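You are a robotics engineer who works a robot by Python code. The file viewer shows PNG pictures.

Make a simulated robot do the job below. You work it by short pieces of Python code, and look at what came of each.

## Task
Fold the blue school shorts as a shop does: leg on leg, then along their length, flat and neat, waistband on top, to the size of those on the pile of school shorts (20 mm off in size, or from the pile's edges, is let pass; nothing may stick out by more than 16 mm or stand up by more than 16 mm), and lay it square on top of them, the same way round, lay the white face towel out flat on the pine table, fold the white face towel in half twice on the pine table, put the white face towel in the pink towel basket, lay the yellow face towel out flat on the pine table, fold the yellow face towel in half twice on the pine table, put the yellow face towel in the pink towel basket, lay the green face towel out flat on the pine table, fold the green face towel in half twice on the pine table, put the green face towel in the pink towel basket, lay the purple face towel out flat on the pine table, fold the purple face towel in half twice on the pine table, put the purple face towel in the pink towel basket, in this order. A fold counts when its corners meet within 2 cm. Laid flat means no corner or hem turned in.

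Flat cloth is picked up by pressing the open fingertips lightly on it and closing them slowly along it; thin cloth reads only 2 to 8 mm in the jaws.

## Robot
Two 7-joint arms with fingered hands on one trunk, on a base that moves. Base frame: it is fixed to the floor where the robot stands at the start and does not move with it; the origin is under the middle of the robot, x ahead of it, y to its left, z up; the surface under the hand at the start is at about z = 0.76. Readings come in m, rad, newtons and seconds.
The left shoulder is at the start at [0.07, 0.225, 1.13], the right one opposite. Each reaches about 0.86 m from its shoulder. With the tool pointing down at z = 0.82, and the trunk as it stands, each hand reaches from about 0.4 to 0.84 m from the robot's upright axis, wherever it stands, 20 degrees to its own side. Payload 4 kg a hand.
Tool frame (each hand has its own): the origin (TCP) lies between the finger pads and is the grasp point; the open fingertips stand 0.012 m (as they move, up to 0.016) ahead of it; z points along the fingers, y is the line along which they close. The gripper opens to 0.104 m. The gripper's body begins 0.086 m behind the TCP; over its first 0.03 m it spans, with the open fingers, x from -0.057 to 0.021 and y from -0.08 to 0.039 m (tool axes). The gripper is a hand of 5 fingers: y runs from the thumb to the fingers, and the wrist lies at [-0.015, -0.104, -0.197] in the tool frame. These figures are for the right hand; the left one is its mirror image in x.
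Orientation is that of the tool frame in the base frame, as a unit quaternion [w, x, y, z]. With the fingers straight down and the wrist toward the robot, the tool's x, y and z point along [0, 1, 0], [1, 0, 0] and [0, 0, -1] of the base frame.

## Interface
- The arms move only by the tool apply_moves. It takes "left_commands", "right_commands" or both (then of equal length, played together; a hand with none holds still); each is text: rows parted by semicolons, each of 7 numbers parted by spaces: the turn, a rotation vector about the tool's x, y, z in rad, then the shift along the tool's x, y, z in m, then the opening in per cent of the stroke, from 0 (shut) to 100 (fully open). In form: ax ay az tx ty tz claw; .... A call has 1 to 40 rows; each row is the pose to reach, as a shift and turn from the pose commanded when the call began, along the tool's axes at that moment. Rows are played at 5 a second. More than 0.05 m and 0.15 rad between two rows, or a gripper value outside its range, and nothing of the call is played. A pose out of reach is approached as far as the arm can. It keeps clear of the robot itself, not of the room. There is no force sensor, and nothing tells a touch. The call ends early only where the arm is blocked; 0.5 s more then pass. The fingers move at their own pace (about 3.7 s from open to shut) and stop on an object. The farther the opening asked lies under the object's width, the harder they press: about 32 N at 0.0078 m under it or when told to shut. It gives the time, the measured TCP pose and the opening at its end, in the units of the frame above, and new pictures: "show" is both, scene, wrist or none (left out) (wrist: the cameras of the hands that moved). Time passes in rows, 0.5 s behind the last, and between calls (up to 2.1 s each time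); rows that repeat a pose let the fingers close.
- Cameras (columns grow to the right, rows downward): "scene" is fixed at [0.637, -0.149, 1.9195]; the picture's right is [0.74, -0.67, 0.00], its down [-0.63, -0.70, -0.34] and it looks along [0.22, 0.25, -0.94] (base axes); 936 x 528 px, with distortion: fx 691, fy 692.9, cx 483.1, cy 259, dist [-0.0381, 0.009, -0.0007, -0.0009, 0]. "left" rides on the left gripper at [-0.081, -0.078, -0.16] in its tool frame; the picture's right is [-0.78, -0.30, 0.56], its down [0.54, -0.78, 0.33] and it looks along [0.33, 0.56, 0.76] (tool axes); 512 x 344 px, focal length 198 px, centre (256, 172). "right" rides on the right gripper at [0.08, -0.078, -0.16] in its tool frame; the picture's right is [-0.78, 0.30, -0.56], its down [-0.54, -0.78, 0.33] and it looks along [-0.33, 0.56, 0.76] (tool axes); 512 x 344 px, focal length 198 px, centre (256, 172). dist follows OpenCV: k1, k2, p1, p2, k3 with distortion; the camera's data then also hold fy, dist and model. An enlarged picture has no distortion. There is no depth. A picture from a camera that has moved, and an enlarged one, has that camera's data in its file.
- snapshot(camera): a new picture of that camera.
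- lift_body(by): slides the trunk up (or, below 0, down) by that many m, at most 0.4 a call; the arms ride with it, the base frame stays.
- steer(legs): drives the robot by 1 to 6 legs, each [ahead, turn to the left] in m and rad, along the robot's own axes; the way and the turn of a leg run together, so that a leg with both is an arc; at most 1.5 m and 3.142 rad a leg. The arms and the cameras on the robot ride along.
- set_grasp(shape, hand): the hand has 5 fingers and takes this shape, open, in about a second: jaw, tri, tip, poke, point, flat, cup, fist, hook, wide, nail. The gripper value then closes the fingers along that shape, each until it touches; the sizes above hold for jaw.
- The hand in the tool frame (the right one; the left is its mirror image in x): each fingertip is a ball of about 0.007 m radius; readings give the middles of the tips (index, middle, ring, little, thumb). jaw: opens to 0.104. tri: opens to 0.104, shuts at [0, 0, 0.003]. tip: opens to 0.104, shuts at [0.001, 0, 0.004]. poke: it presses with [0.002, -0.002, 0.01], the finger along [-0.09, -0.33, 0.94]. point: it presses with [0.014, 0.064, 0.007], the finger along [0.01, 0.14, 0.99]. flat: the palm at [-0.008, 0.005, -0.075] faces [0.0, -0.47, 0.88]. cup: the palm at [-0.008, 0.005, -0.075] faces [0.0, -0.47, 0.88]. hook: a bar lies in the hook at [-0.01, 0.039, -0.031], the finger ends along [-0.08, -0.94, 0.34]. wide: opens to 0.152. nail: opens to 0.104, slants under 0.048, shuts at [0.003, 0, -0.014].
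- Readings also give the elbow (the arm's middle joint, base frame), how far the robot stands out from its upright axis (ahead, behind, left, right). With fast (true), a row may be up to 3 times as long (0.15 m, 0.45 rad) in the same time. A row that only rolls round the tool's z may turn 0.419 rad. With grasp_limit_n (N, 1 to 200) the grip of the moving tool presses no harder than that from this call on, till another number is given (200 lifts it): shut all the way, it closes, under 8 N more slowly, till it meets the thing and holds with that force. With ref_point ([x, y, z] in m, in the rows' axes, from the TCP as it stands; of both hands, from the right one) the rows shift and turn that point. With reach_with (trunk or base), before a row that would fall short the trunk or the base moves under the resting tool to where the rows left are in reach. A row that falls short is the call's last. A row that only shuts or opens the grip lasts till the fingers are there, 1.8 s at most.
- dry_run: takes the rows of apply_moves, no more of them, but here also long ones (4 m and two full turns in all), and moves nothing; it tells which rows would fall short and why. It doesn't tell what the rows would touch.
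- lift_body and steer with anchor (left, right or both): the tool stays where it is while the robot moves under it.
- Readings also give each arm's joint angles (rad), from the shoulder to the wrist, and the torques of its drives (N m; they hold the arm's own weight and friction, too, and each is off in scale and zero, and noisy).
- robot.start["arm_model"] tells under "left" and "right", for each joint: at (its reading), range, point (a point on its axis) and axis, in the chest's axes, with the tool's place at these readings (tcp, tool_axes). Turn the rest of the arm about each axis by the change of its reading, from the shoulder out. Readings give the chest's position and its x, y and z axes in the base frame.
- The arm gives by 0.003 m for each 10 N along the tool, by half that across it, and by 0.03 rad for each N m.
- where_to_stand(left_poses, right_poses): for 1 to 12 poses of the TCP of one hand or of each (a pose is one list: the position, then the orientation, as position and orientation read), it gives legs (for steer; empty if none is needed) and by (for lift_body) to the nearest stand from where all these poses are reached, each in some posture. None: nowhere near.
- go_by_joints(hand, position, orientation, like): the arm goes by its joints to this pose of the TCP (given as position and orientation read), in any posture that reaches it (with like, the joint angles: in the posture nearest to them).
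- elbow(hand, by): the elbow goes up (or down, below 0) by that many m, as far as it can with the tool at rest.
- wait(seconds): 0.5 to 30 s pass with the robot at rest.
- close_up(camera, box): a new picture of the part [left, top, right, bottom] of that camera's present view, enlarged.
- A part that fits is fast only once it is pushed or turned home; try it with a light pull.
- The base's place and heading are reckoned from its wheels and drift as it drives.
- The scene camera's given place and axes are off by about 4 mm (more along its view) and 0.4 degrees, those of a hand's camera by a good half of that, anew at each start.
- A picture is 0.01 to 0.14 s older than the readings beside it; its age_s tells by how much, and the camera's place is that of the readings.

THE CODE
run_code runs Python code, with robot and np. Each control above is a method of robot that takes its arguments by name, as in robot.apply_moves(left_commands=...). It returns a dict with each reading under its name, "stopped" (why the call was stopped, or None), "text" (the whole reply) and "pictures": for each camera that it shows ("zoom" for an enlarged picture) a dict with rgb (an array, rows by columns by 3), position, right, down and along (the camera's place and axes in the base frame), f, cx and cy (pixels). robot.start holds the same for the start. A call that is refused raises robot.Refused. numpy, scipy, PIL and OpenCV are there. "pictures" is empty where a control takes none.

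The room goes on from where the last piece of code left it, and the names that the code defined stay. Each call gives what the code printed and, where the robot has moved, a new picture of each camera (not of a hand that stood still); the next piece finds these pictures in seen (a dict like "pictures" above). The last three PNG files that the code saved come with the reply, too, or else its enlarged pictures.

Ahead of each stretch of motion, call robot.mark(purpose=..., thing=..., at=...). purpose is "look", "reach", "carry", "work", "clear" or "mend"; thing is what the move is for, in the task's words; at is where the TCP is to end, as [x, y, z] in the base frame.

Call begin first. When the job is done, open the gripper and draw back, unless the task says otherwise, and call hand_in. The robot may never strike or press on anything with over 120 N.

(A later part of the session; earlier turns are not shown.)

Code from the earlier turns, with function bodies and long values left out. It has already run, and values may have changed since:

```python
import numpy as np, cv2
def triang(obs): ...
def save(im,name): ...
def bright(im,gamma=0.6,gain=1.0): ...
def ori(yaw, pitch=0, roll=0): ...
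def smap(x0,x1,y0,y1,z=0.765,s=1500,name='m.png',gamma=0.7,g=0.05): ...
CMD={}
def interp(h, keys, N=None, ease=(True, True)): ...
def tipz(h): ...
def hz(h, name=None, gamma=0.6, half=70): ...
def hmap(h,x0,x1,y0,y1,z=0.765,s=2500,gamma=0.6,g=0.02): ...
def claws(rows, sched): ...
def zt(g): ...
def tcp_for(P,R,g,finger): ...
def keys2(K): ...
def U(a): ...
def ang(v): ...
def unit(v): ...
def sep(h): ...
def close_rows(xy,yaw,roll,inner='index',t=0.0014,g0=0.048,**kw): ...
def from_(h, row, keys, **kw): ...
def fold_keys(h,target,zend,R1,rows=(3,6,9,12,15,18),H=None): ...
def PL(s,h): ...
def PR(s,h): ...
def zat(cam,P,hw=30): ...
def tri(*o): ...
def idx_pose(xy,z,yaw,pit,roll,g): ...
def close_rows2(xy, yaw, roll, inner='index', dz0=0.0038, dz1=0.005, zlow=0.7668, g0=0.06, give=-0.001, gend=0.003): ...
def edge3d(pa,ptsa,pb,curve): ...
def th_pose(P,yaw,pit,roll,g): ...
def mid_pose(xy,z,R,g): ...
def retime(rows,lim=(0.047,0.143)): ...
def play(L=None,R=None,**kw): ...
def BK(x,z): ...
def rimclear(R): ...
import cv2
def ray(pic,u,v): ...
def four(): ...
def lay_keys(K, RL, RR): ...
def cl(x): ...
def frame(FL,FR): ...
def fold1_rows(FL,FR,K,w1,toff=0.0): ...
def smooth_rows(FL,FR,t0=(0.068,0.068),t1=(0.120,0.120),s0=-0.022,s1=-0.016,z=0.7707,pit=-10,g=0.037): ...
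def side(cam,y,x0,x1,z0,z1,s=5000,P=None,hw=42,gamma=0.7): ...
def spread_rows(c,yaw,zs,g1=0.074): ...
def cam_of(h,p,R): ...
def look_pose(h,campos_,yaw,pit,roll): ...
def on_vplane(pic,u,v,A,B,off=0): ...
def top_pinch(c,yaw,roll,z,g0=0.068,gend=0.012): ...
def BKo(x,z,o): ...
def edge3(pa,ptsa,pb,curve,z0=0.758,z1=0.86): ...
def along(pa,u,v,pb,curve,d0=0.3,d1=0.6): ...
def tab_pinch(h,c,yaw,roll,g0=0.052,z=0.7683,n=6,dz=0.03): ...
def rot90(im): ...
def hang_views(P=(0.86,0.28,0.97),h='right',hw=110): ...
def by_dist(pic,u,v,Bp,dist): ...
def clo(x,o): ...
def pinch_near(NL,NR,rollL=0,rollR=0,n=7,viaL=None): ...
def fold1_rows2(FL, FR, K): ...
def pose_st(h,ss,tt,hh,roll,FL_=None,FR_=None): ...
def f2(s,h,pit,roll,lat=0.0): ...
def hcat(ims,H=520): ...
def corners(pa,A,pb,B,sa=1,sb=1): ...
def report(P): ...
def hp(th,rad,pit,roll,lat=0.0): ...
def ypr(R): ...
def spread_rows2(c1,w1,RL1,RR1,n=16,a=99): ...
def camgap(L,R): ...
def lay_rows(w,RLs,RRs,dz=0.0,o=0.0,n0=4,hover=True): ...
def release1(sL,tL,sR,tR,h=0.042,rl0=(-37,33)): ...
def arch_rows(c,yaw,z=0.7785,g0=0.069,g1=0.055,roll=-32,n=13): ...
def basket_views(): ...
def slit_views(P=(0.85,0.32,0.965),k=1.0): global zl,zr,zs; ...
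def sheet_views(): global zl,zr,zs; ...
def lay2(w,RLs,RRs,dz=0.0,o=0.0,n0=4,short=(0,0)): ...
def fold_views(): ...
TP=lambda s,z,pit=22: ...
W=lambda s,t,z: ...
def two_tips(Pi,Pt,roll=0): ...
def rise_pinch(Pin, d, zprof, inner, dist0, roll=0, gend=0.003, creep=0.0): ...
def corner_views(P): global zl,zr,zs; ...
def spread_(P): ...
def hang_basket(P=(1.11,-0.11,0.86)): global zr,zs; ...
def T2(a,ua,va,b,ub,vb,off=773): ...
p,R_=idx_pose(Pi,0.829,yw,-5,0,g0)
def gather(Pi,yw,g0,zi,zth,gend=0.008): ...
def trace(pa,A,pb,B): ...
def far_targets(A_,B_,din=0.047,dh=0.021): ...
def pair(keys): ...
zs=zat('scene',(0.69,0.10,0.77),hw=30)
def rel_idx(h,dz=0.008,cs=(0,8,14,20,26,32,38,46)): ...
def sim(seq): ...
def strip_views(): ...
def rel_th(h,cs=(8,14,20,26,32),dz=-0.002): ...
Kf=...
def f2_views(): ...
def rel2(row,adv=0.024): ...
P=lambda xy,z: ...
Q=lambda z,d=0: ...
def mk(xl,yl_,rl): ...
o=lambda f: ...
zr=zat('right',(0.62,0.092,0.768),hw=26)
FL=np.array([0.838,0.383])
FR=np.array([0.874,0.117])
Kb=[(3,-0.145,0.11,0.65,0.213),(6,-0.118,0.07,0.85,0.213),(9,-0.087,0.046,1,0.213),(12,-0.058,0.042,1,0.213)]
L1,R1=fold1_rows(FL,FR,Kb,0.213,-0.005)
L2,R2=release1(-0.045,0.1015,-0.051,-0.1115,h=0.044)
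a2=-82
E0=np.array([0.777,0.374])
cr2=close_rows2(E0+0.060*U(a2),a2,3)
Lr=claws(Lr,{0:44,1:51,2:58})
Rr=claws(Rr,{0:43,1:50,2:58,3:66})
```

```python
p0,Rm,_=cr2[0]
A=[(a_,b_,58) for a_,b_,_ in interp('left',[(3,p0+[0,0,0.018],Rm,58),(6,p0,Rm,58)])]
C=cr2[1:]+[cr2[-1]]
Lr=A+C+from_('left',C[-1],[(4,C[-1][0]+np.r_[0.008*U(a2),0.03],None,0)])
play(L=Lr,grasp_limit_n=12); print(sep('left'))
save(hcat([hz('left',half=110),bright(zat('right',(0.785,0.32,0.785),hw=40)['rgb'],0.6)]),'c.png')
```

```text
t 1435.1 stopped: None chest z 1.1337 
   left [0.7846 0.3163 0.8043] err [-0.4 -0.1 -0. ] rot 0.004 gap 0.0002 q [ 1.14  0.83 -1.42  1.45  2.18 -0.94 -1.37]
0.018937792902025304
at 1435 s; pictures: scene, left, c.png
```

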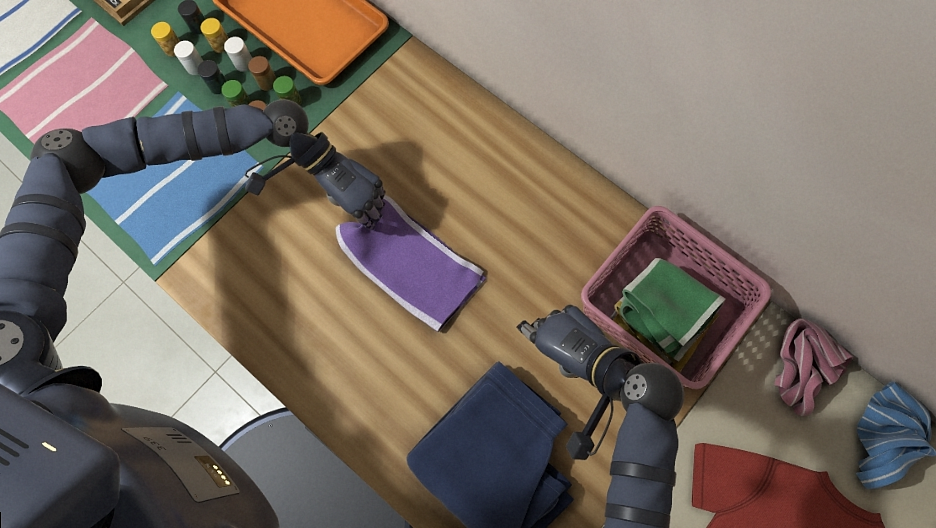

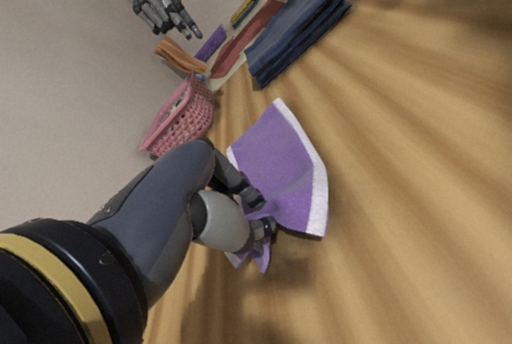

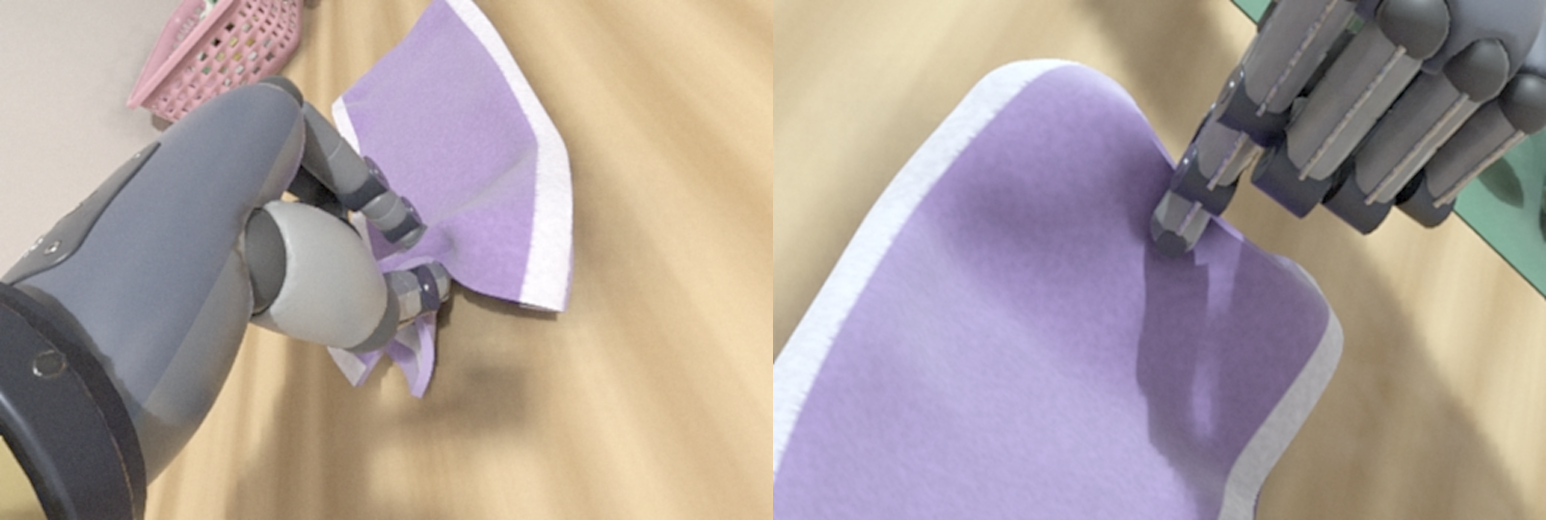

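```python
Lr=interp('left',[(r,*f2(s_,h_,p_,ro,0.001)) for r,s_,h_,p_,ro in Kf])
robot.mark(purpose='work',thing='purple face towel',at=list(Lr[-1][0]))
print(camgap(Lr,[tuple(CMD['right'])])); play(L=Lr); print(sep('left'))
def f2_views():
    smap(0.68,0.92,0.06,0.32,z=0.772,s=3000,name='a.png',g=0.02)
    save(hcat([hmap('left',0.68,0.90,0.07,0.29,z=0.770,s=2800),hmap('right',0.68,0.90,0.07,0.29,z=0.770,s=2800)]),'b.png')
    zr=zat('right',(0.81,0.16,0.78),hw=60); save(hcat([hz('left',half=100),bright(zr['rgb'],0.7)]),'c.png')
f2_views()
```

```text
(np.float64(0.31), np.float64(0.31))
t 1439.0 stopped: None chest z 1.132 
   left [0.8047 0.1722 0.8107] err [-0.4 -0.3 -1.3] rot 0.002 gap 0.0000 q [ 1.56  0.05 -1.9   1.4   1.31 -1.29 -0.14]
0.01820576831666272
map: x=0.920-row/3000  y=0.320-col/3000
at 1439 s; pictures: scene, left, a.png, b.png, c.png
```

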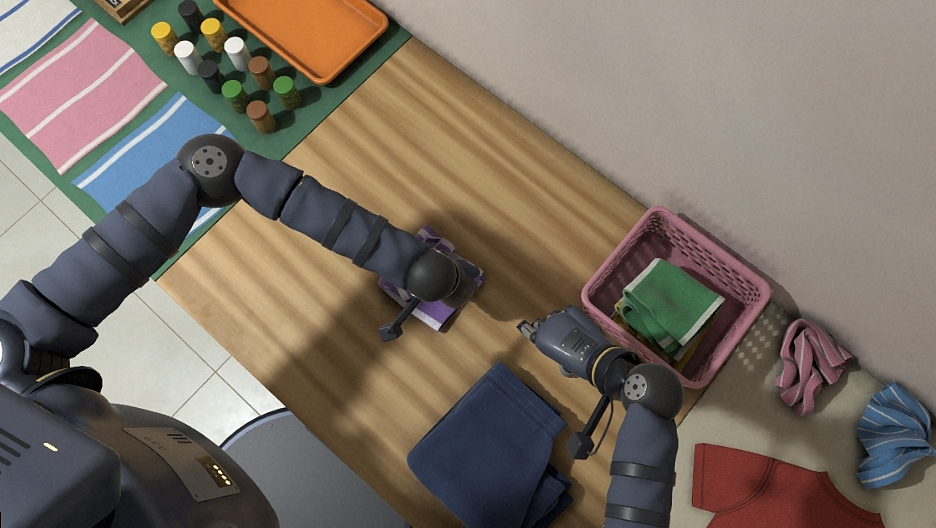

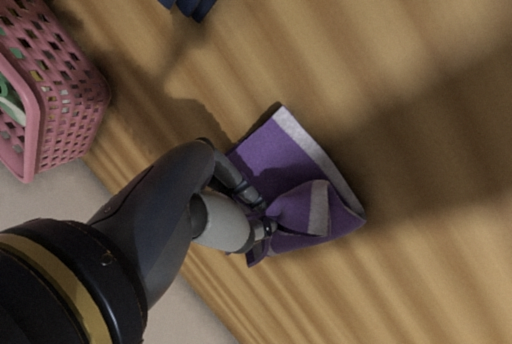

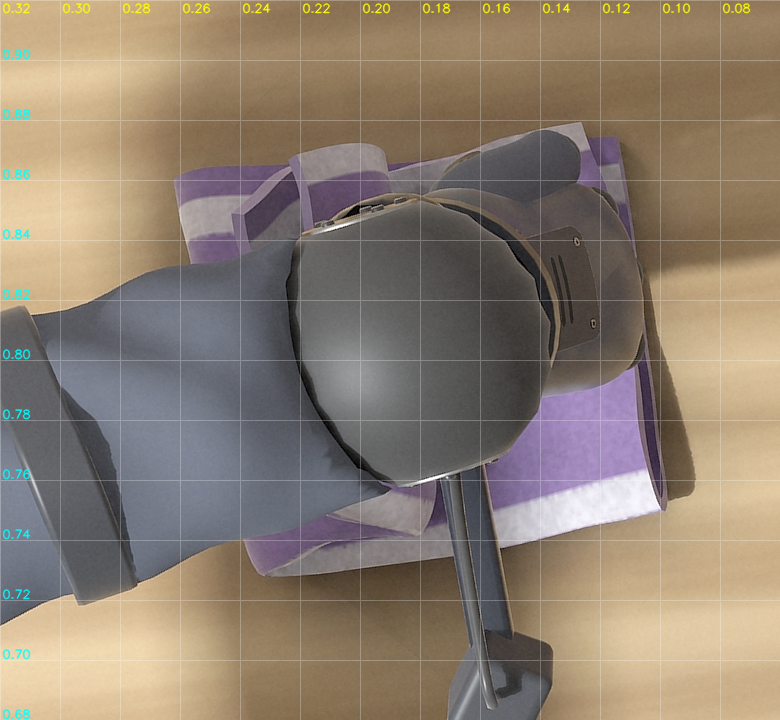

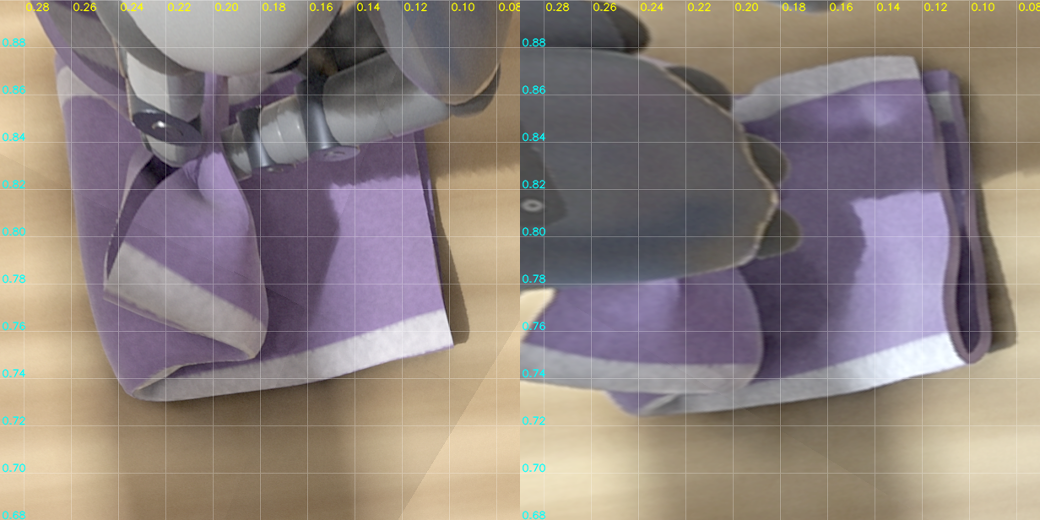

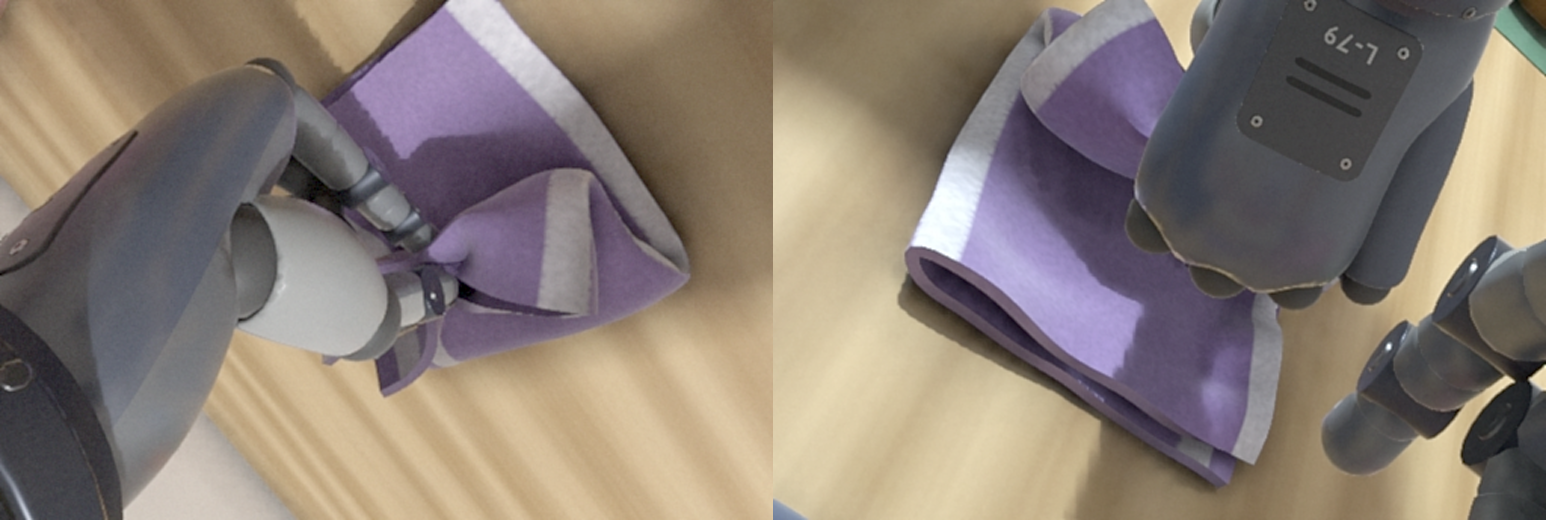

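```python
Lr=interp('left',[(3,*f2(-0.051,0.047,-43,16,-0.003))])
Lr+=rel2(Lr[-1],0.022); pl=Lr[-1][0]; c=60
Lr+=from_('left',Lr[-1],[(4,pl+np.r_[0.016*U(a2),0.03],None,c),(7,pl+np.r_[0.012*U(a2),0.07],None,c),(14,[0.795,0.29,0.885],ori(-80,3,6),c)])
robot.mark(purpose='work',thing='purple face towel',at=list(pl))
play(L=Lr); f2_views()
```

```text
t 1444.9 stopped: None chest z 1.1329 
   left [0.7941 0.2903 0.8847] err [-0.9  0.3 -0.3] rot 0.002 gap 0.0604 q [ 1.37  0.8  -1.46  1.63  1.89 -0.98 -0.91]
map: x=0.920-row/3000  y=0.320-col/3000
at 1445 s; pictures: scene, left, a.png, b.png, c.png
```

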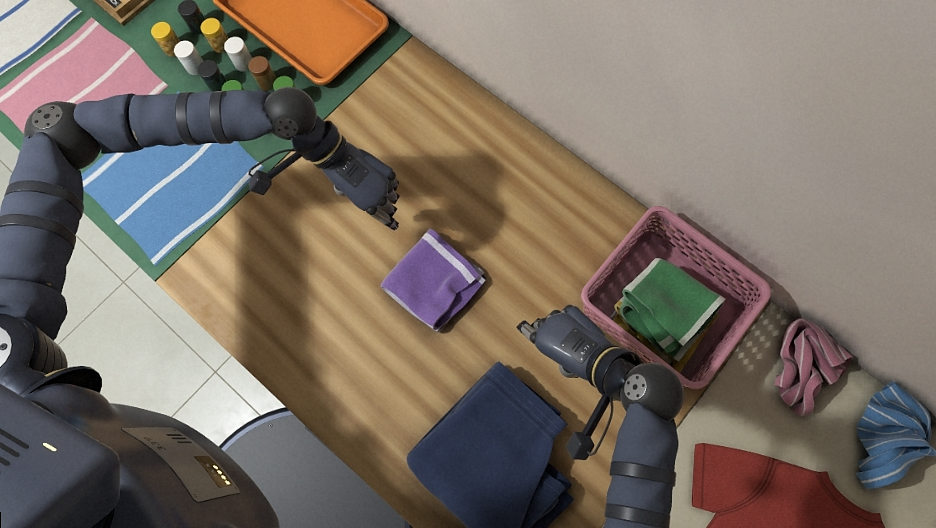

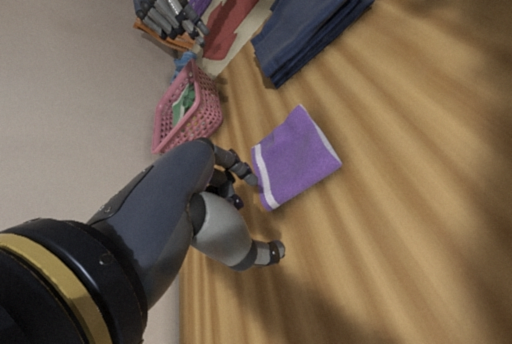

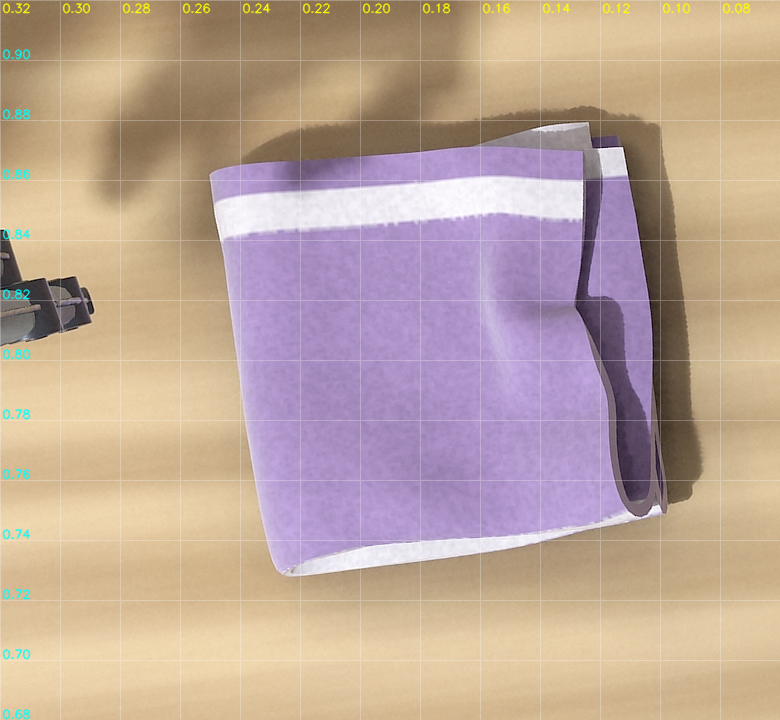

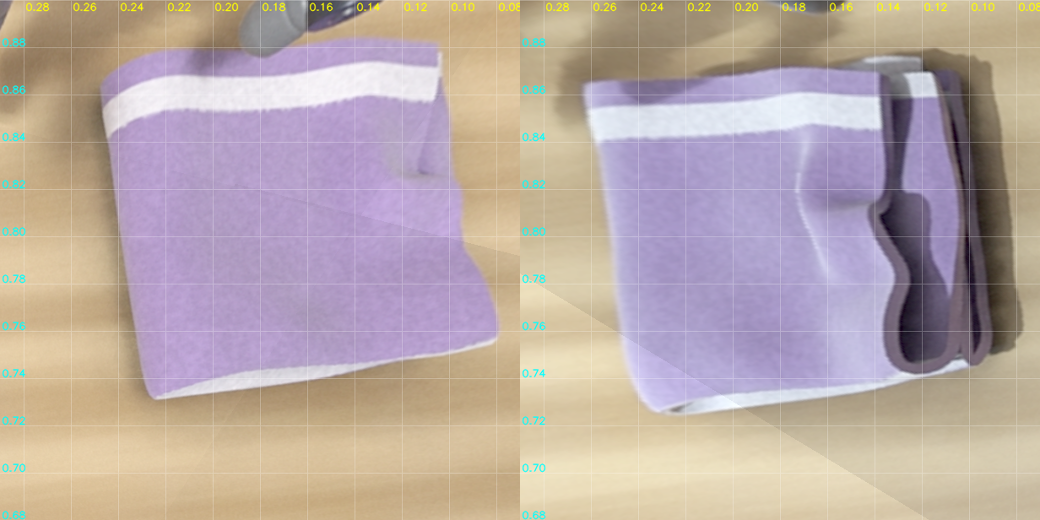

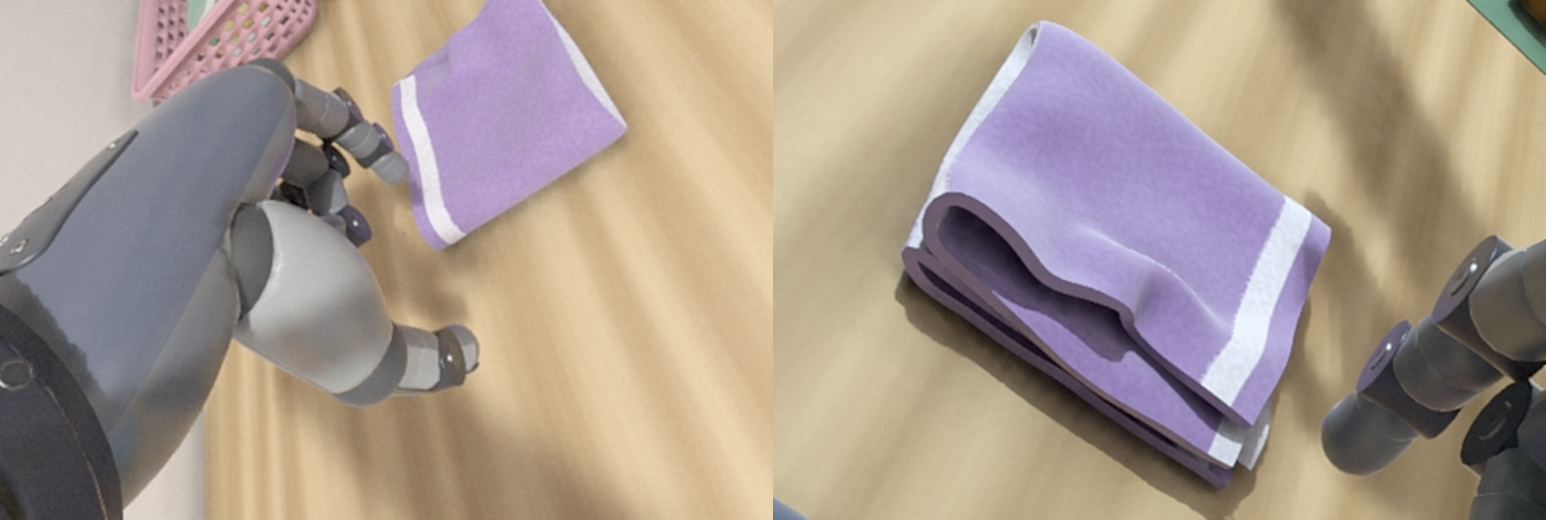

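```python
import inspect
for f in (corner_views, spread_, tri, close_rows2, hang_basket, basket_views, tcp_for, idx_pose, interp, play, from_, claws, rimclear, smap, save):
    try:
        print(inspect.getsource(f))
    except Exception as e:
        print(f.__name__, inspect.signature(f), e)
corner_views((0.874,0.118,0.78))
```

```text
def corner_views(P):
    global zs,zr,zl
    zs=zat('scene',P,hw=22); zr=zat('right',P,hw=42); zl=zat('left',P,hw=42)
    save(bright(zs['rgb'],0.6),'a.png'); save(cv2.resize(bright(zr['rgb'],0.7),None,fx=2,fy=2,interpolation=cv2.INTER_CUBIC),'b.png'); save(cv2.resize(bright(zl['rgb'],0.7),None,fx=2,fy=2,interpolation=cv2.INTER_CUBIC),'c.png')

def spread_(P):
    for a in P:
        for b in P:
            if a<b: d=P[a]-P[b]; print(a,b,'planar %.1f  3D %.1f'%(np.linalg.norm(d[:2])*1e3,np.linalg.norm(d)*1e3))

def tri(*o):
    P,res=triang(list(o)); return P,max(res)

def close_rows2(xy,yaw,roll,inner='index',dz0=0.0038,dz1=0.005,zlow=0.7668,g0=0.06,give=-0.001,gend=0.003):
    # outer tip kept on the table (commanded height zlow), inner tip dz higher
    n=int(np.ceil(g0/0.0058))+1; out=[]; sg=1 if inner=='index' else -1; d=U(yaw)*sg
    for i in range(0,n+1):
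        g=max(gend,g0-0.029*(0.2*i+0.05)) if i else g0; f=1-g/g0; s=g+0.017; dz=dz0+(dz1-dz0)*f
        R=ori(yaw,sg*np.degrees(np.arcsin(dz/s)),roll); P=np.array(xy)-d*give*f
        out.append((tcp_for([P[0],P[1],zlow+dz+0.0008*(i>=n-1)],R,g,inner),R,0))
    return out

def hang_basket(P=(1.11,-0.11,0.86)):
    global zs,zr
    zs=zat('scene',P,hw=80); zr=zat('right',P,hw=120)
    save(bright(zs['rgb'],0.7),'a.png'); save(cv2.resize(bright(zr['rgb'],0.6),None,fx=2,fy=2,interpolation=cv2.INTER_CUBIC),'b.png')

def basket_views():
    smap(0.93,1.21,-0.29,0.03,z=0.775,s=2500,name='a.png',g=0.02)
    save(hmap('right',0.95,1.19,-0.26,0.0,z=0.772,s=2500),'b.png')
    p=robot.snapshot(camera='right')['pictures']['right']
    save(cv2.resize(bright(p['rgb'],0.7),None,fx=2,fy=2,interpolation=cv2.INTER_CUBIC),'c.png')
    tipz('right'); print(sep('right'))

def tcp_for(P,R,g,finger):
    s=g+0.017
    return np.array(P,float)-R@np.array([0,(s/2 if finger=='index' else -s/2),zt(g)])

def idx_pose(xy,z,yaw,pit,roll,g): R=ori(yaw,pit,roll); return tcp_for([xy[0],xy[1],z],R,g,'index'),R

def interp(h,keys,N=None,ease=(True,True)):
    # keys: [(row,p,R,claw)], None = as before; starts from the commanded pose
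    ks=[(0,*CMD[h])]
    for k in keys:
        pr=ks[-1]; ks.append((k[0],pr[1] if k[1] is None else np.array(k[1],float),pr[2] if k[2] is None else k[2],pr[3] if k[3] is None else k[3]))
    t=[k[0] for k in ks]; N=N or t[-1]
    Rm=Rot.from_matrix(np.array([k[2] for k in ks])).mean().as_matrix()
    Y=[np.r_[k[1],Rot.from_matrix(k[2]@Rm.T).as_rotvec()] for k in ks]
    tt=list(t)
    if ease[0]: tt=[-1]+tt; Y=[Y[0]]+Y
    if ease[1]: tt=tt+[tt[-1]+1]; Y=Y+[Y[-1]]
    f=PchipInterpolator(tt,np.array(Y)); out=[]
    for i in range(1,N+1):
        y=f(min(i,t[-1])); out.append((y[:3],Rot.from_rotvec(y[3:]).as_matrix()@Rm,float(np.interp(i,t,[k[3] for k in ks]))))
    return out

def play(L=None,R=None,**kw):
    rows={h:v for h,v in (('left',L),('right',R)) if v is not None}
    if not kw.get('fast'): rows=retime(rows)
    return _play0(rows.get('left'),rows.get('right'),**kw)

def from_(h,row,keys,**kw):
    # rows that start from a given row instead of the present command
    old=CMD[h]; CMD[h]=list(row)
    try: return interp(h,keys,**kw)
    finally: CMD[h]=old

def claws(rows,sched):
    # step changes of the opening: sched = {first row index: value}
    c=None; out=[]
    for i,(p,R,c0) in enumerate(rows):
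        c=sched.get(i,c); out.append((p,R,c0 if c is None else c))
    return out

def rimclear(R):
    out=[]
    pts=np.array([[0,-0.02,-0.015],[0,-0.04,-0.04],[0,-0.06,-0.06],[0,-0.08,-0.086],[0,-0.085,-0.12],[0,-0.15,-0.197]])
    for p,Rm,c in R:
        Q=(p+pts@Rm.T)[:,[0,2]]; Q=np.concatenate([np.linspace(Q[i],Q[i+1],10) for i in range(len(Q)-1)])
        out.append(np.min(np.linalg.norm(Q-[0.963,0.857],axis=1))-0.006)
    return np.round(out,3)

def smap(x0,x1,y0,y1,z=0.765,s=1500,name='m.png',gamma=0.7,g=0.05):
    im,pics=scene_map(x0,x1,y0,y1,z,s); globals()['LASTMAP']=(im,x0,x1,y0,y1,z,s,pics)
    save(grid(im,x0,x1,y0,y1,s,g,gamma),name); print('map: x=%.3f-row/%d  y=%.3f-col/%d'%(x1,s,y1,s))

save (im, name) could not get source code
at 1445 s; pictures: a.png, b.png, c.png
```

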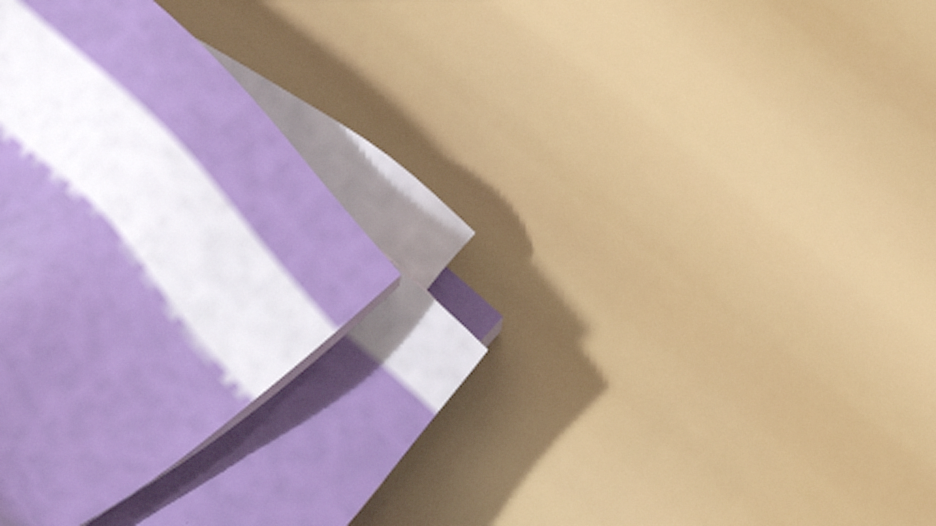

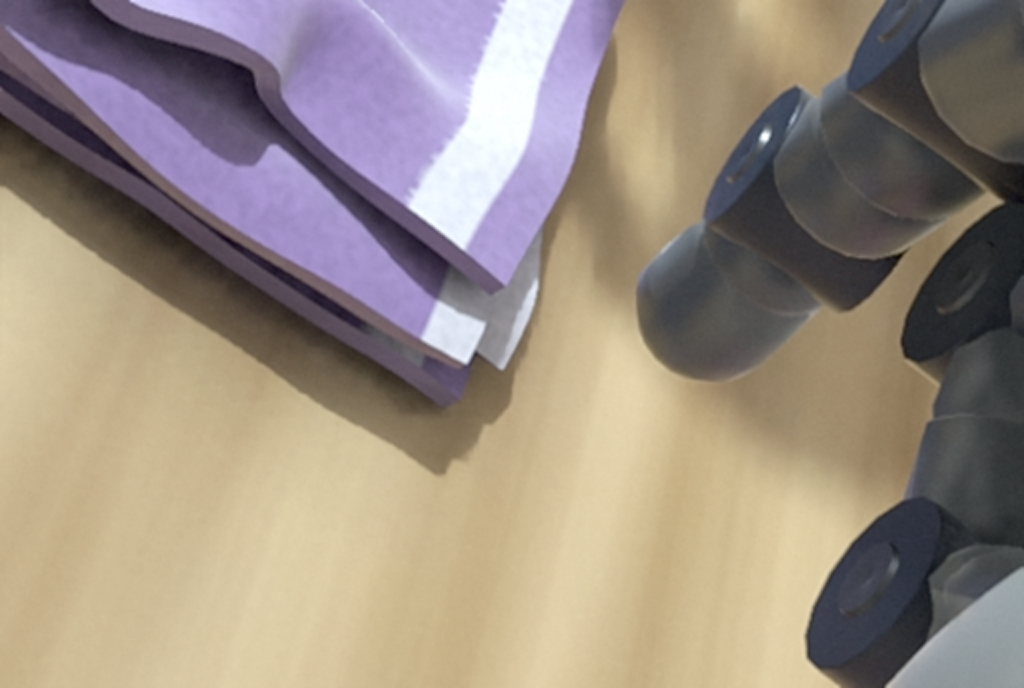

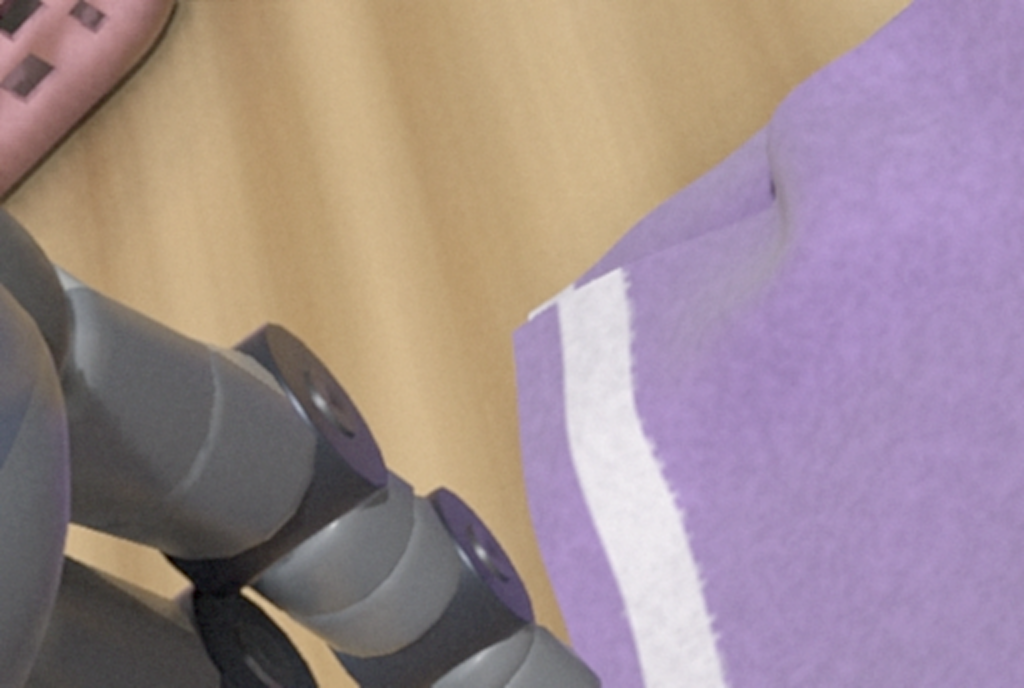

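```python
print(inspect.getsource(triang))
P={}
for n,a,b in (('c1',(502,318),(449/2,396/2)),('c2',(475,233),(503/2,368/2)),('c3',(487,350),(467/2,361/2)),('c4',(400,275),(501/2,286/2))):
    p,r=tri((zs,*a),(zr,*b)) if False else tri((zs,a),(zr,b)); P[n]=p; print(n,p.round(4),round(r,4))
spread_(P)
smap(0.68,0.92,0.05,0.30,z=0.772,s=2800,name='a.png',g=0.02)
p=robot.snapshot(camera='right')['pictures']['right']
save(cv2.resize(bright(p['rgb'],0.7),None,fx=2,fy=2,interpolation=cv2.INTER_CUBIC),'b.png')
p=robot.snapshot(camera='left')['pictures']['left']
save(cv2.resize(bright(p['rgb'],0.7),None,fx=2,fy=2,interpolation=cv2.INTER_CUBIC),'c.png')
```

```text
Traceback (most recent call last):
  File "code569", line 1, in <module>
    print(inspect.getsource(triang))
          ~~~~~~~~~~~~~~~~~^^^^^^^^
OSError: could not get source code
at 1445 s; pictures: none, as the robot has not moved
```

```python
P={}
for n,a,b in (('c1',(502,318),(449/2,396/2)),('c2',(475,233),(503/2,368/2)),('c3',(487,350),(467/2,361/2)),('c4',(400,275),(501/2,286/2))):
    try: p,r=tri((zs,*a),(zr,*b))
    except Exception as e: p,r=tri((zs,a),(zr,b))
    P[n]=p; print(n,p.round(4),round(r,4))
spread_(P)
smap(0.68,0.92,0.05,0.30,z=0.772,s=2800,name='a.png',g=0.02)
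p=robot.snapshot(camera='right')['pictures']['right']
save(cv2.resize(bright(p['rgb'],0.7),None,fx=2,fy=2,interpolation=cv2.INTER_CUBIC),'b.png')
p=robot.snapshot(camera='left')['pictures']['left']
save(cv2.resize(bright(p['rgb'],0.7),None,fx=2,fy=2,interpolation=cv2.INTER_CUBIC),'c.png')
```

```text
c1 [0.8751 0.1173 0.7595] 0.0022
c2 [0.8792 0.1255 0.7657] 0.0014
c3 [0.8689 0.112  0.7745] 0.0014
c4 [0.8656 0.1232 0.7829] 0.0016
c1 c2 planar 9.1  3D 11.0
c1 c3 planar 8.2  3D 17.1
c1 c4 planar 11.2  3D 26.0
c2 c3 planar 17.0  3D 19.1
c2 c4 planar 13.7  3D 22.0
c3 c4 planar 11.7  3D 14.4
map: x=0.920-row/2800  y=0.300-col/2800
at 1445 s; pictures: a.png, b.png, c.png
```

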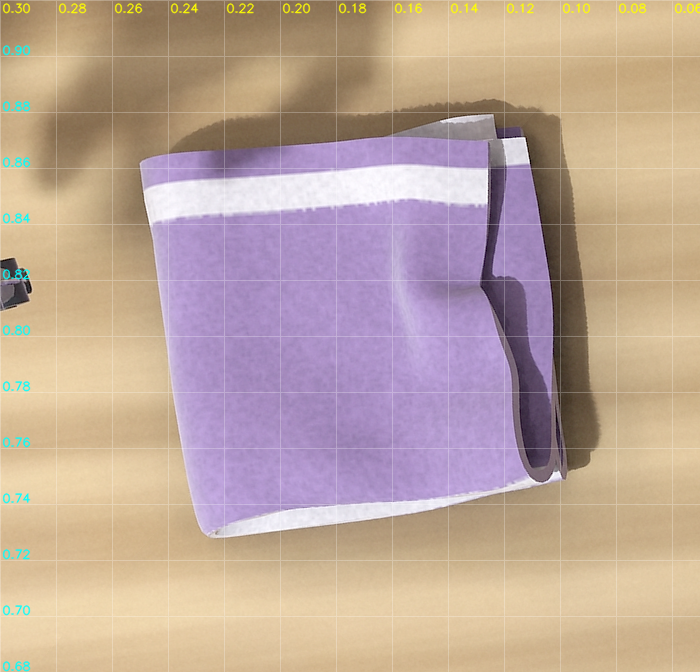

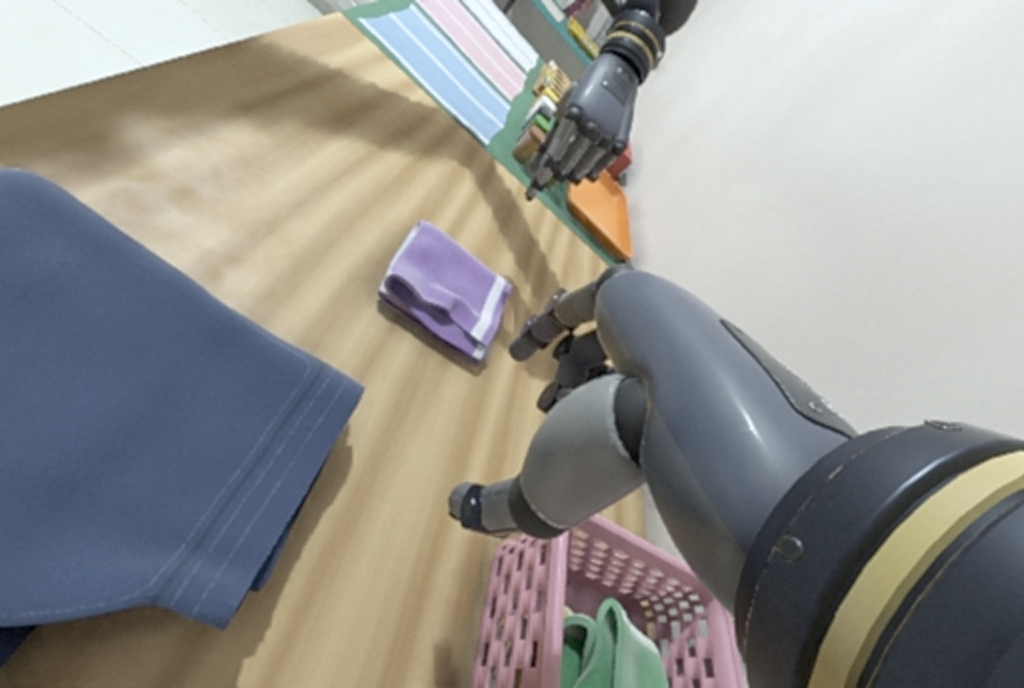

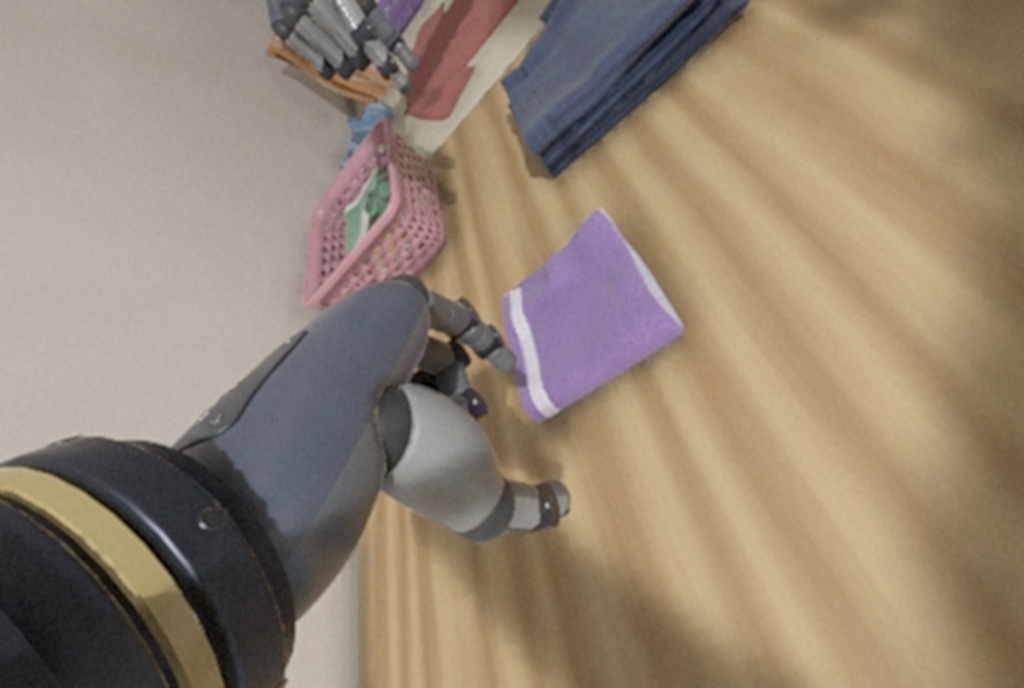

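```python
print(CMD['right'][0].round(3), ypr(CMD['right'][1]), CMD['right'][2])
g=0.104*CMD['right'][2]/100
xy=(0.853,0.136)
p1,R1=idx_pose(xy,0.7805,97,3,-2,g)
robot.mark(purpose='work',thing='purple face towel',at=[float(v) for v in p1])
yw=98; Ee=np.array([0.812,0.108])
cr=close_rows2(Ee+0.068*U(yw),yw,-2,inner='index',dz0=0.0118,dz1=0.0102,zlow=0.7668,g0=g,gend=0.008)
ph=cr[0][0]+[0,0,0.045]
rows=interp('right',[(6,p1+[0,-0.008,0.04],R1,None),(10,p1,R1,None)])
rows+= [rows[-1]]*3
rows+=from_('right',rows[-1],[(3,p1+[-0.003,0.002,0.028],R1,None),(7,ph,cr[0][1],None)])
print(p1.round(3),ph.round(3),cr[0][0].round(4),ypr(cr[0][1]),len(cr))
r=play(R=rows)
tipz('right')
corner_views((0.874,0.118,0.78))
```

```text
[ 0.835 -0.06   0.925] [96. 12. -3.] 66
[0.858 0.093 0.781] [0.809 0.133 0.82 ] [0.8086 0.133  0.7753] [98.   7.9 -2. ] 14
t 1449.4 stopped: None chest z 1.1327 
   right [0.8077 0.1335 0.8201] err [-0.9  0.5 -0.2] rot 0.003 gap 0.0682 q [ 1.31  0.63 -1.58  1.54  1.94 -0.79 -0.92]
   right tips [[0.802, 0.1753, 0.8222], [0.8161, 0.124, 0.8664], [0.8324, 0.1225, 0.8741], [0.8139, 0.0931, 0.8108]]
at 1449 s; pictures: scene, right, a.png, b.png, c.png
```

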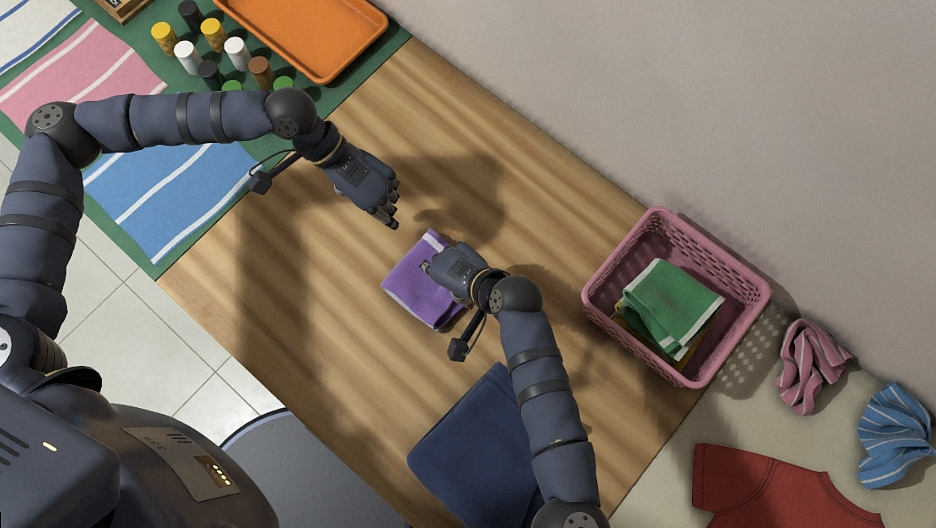

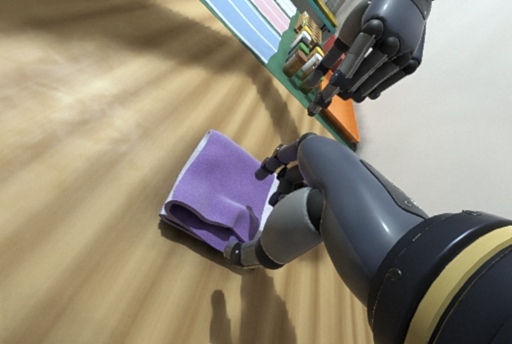

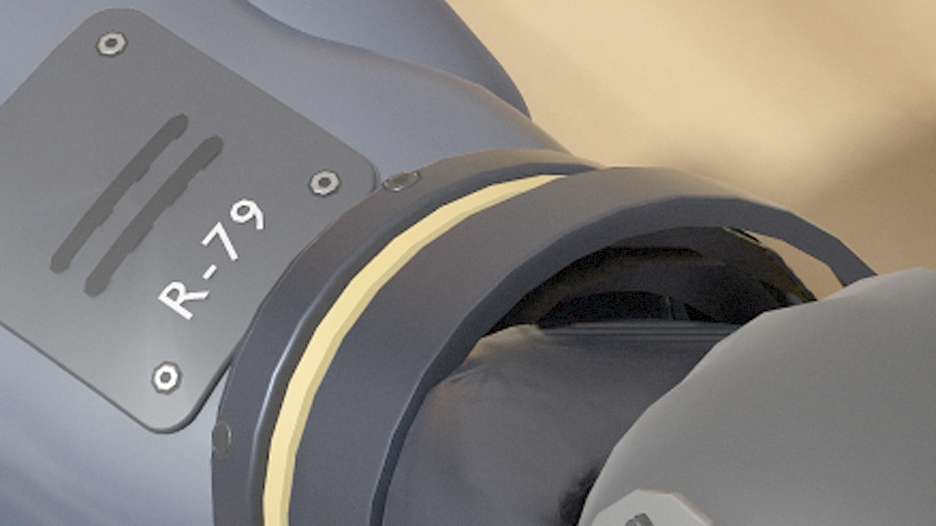

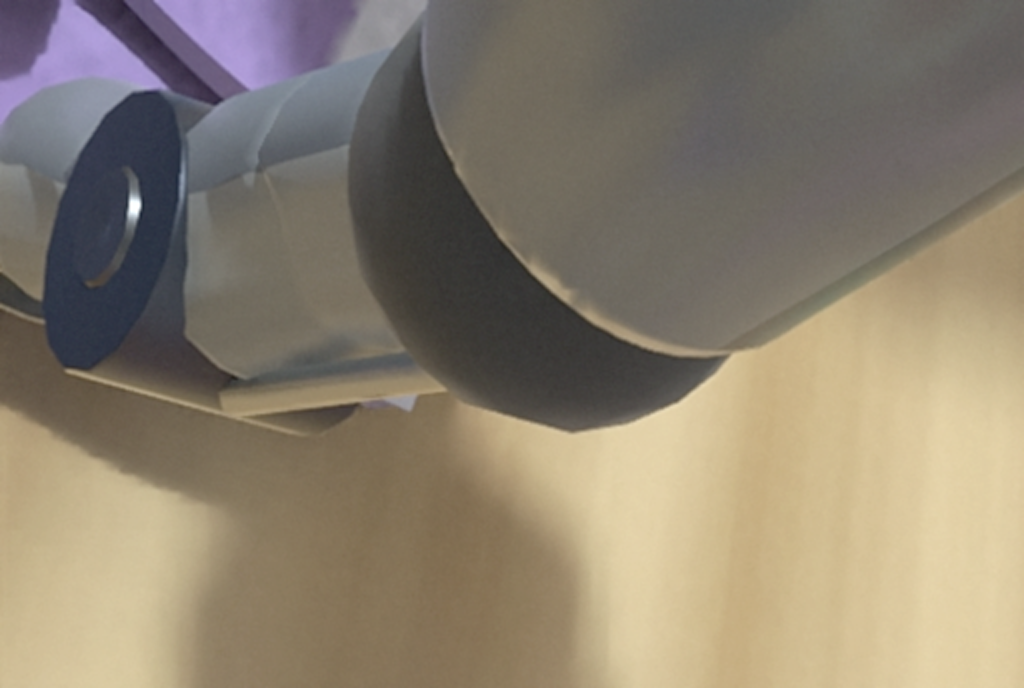

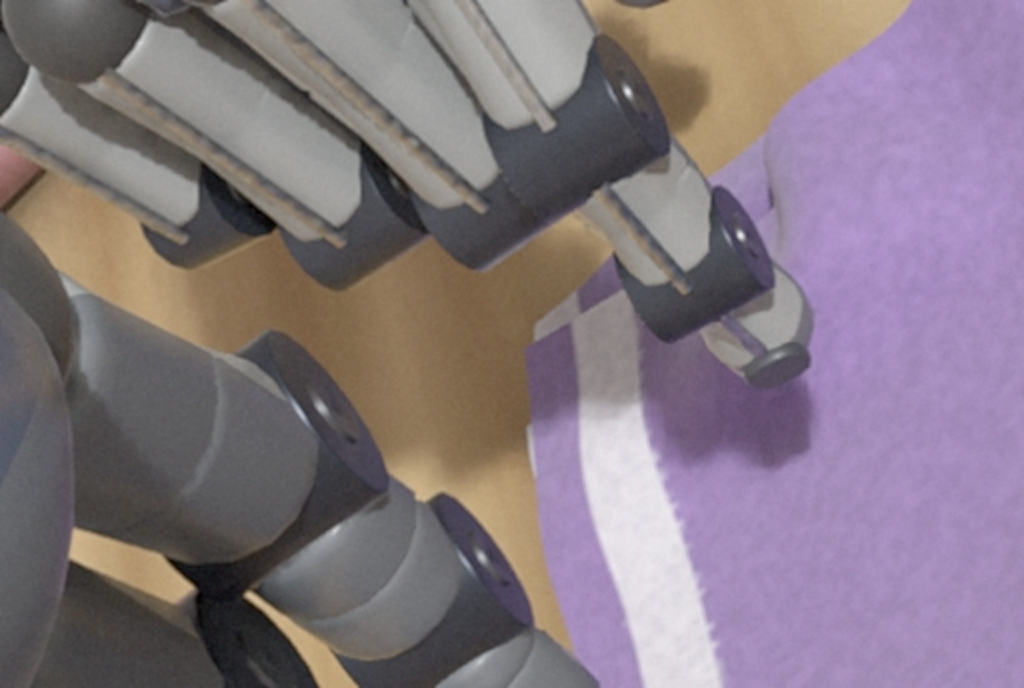

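```python
robot.mark(purpose='reach',thing='purple face towel',at=[float(v) for v in cr[-1][0]])
Rr=interp('right',[(5,cr[0][0],cr[0][1],None)])
Ll=interp('left',[(5,(0.79,0.385,0.90),ori(-60,5,8),None)])
r=play(L=Ll,R=Rr); tipz('right')
rows=cr[1:]+[cr[-1]]
rows+=from_('right',rows[-1],[(4,rows[-1][0]+[0,0.002,0.032],None,0)])
r=play(R=rows,grasp_limit_n=18); tipz('right'); print(sep('right'))
P0=CMD['right'][0]
zr=zat('right',P0+[0,0,-0.01],hw=70); zl=zat('left',P0,hw=50)
save(cv2.resize(bright(zr['rgb'],0.6),None,fx=2,fy=2,interpolation=cv2.INTER_CUBIC),'a.png')
save(cv2.resize(bright(zl['rgb'],0.6),None,fx=2,fy=2,interpolation=cv2.INTER_CUBIC),'b.png')
```

```text
t 1450.8 stopped: None chest z 1.1328 
   left [0.7888 0.3851 0.8995] err [-1.2  0.1 -0.5] rot 0.009 gap 0.0604 q [ 1.36  1.06 -1.43  1.75  1.78 -0.86 -0.69]
   right [0.8076 0.1332 0.7776] err [-1.   0.2  2.3] rot 0.003 gap 0.0682 q [ 1.22  0.6  -1.57  1.48  1.92 -0.76 -1.  ]
   right tips [[0.8019, 0.175, 0.7798], [0.816, 0.1236, 0.8239], [0.8324, 0.1221, 0.8316], [0.8138, 0.0928, 0.7682]]
t 1454.8 stopped: None chest z 1.1332 
   right [0.8039 0.1651 0.8092] err [-0.4 -0.1  0.6] rot 0.005 gap 0.0036 q [ 1.07  0.61 -1.38  1.45  2.17 -0.74 -1.26]
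   right tips [[0.8014, 0.1733, 0.8075], [0.8141, 0.1392, 0.8611], [0.8313, 0.1362, 0.8648], [0.8065, 0.1496, 0.7988]]
0.025721780653757232
at 1455 s; pictures: scene, right, left, a.png, b.png
```

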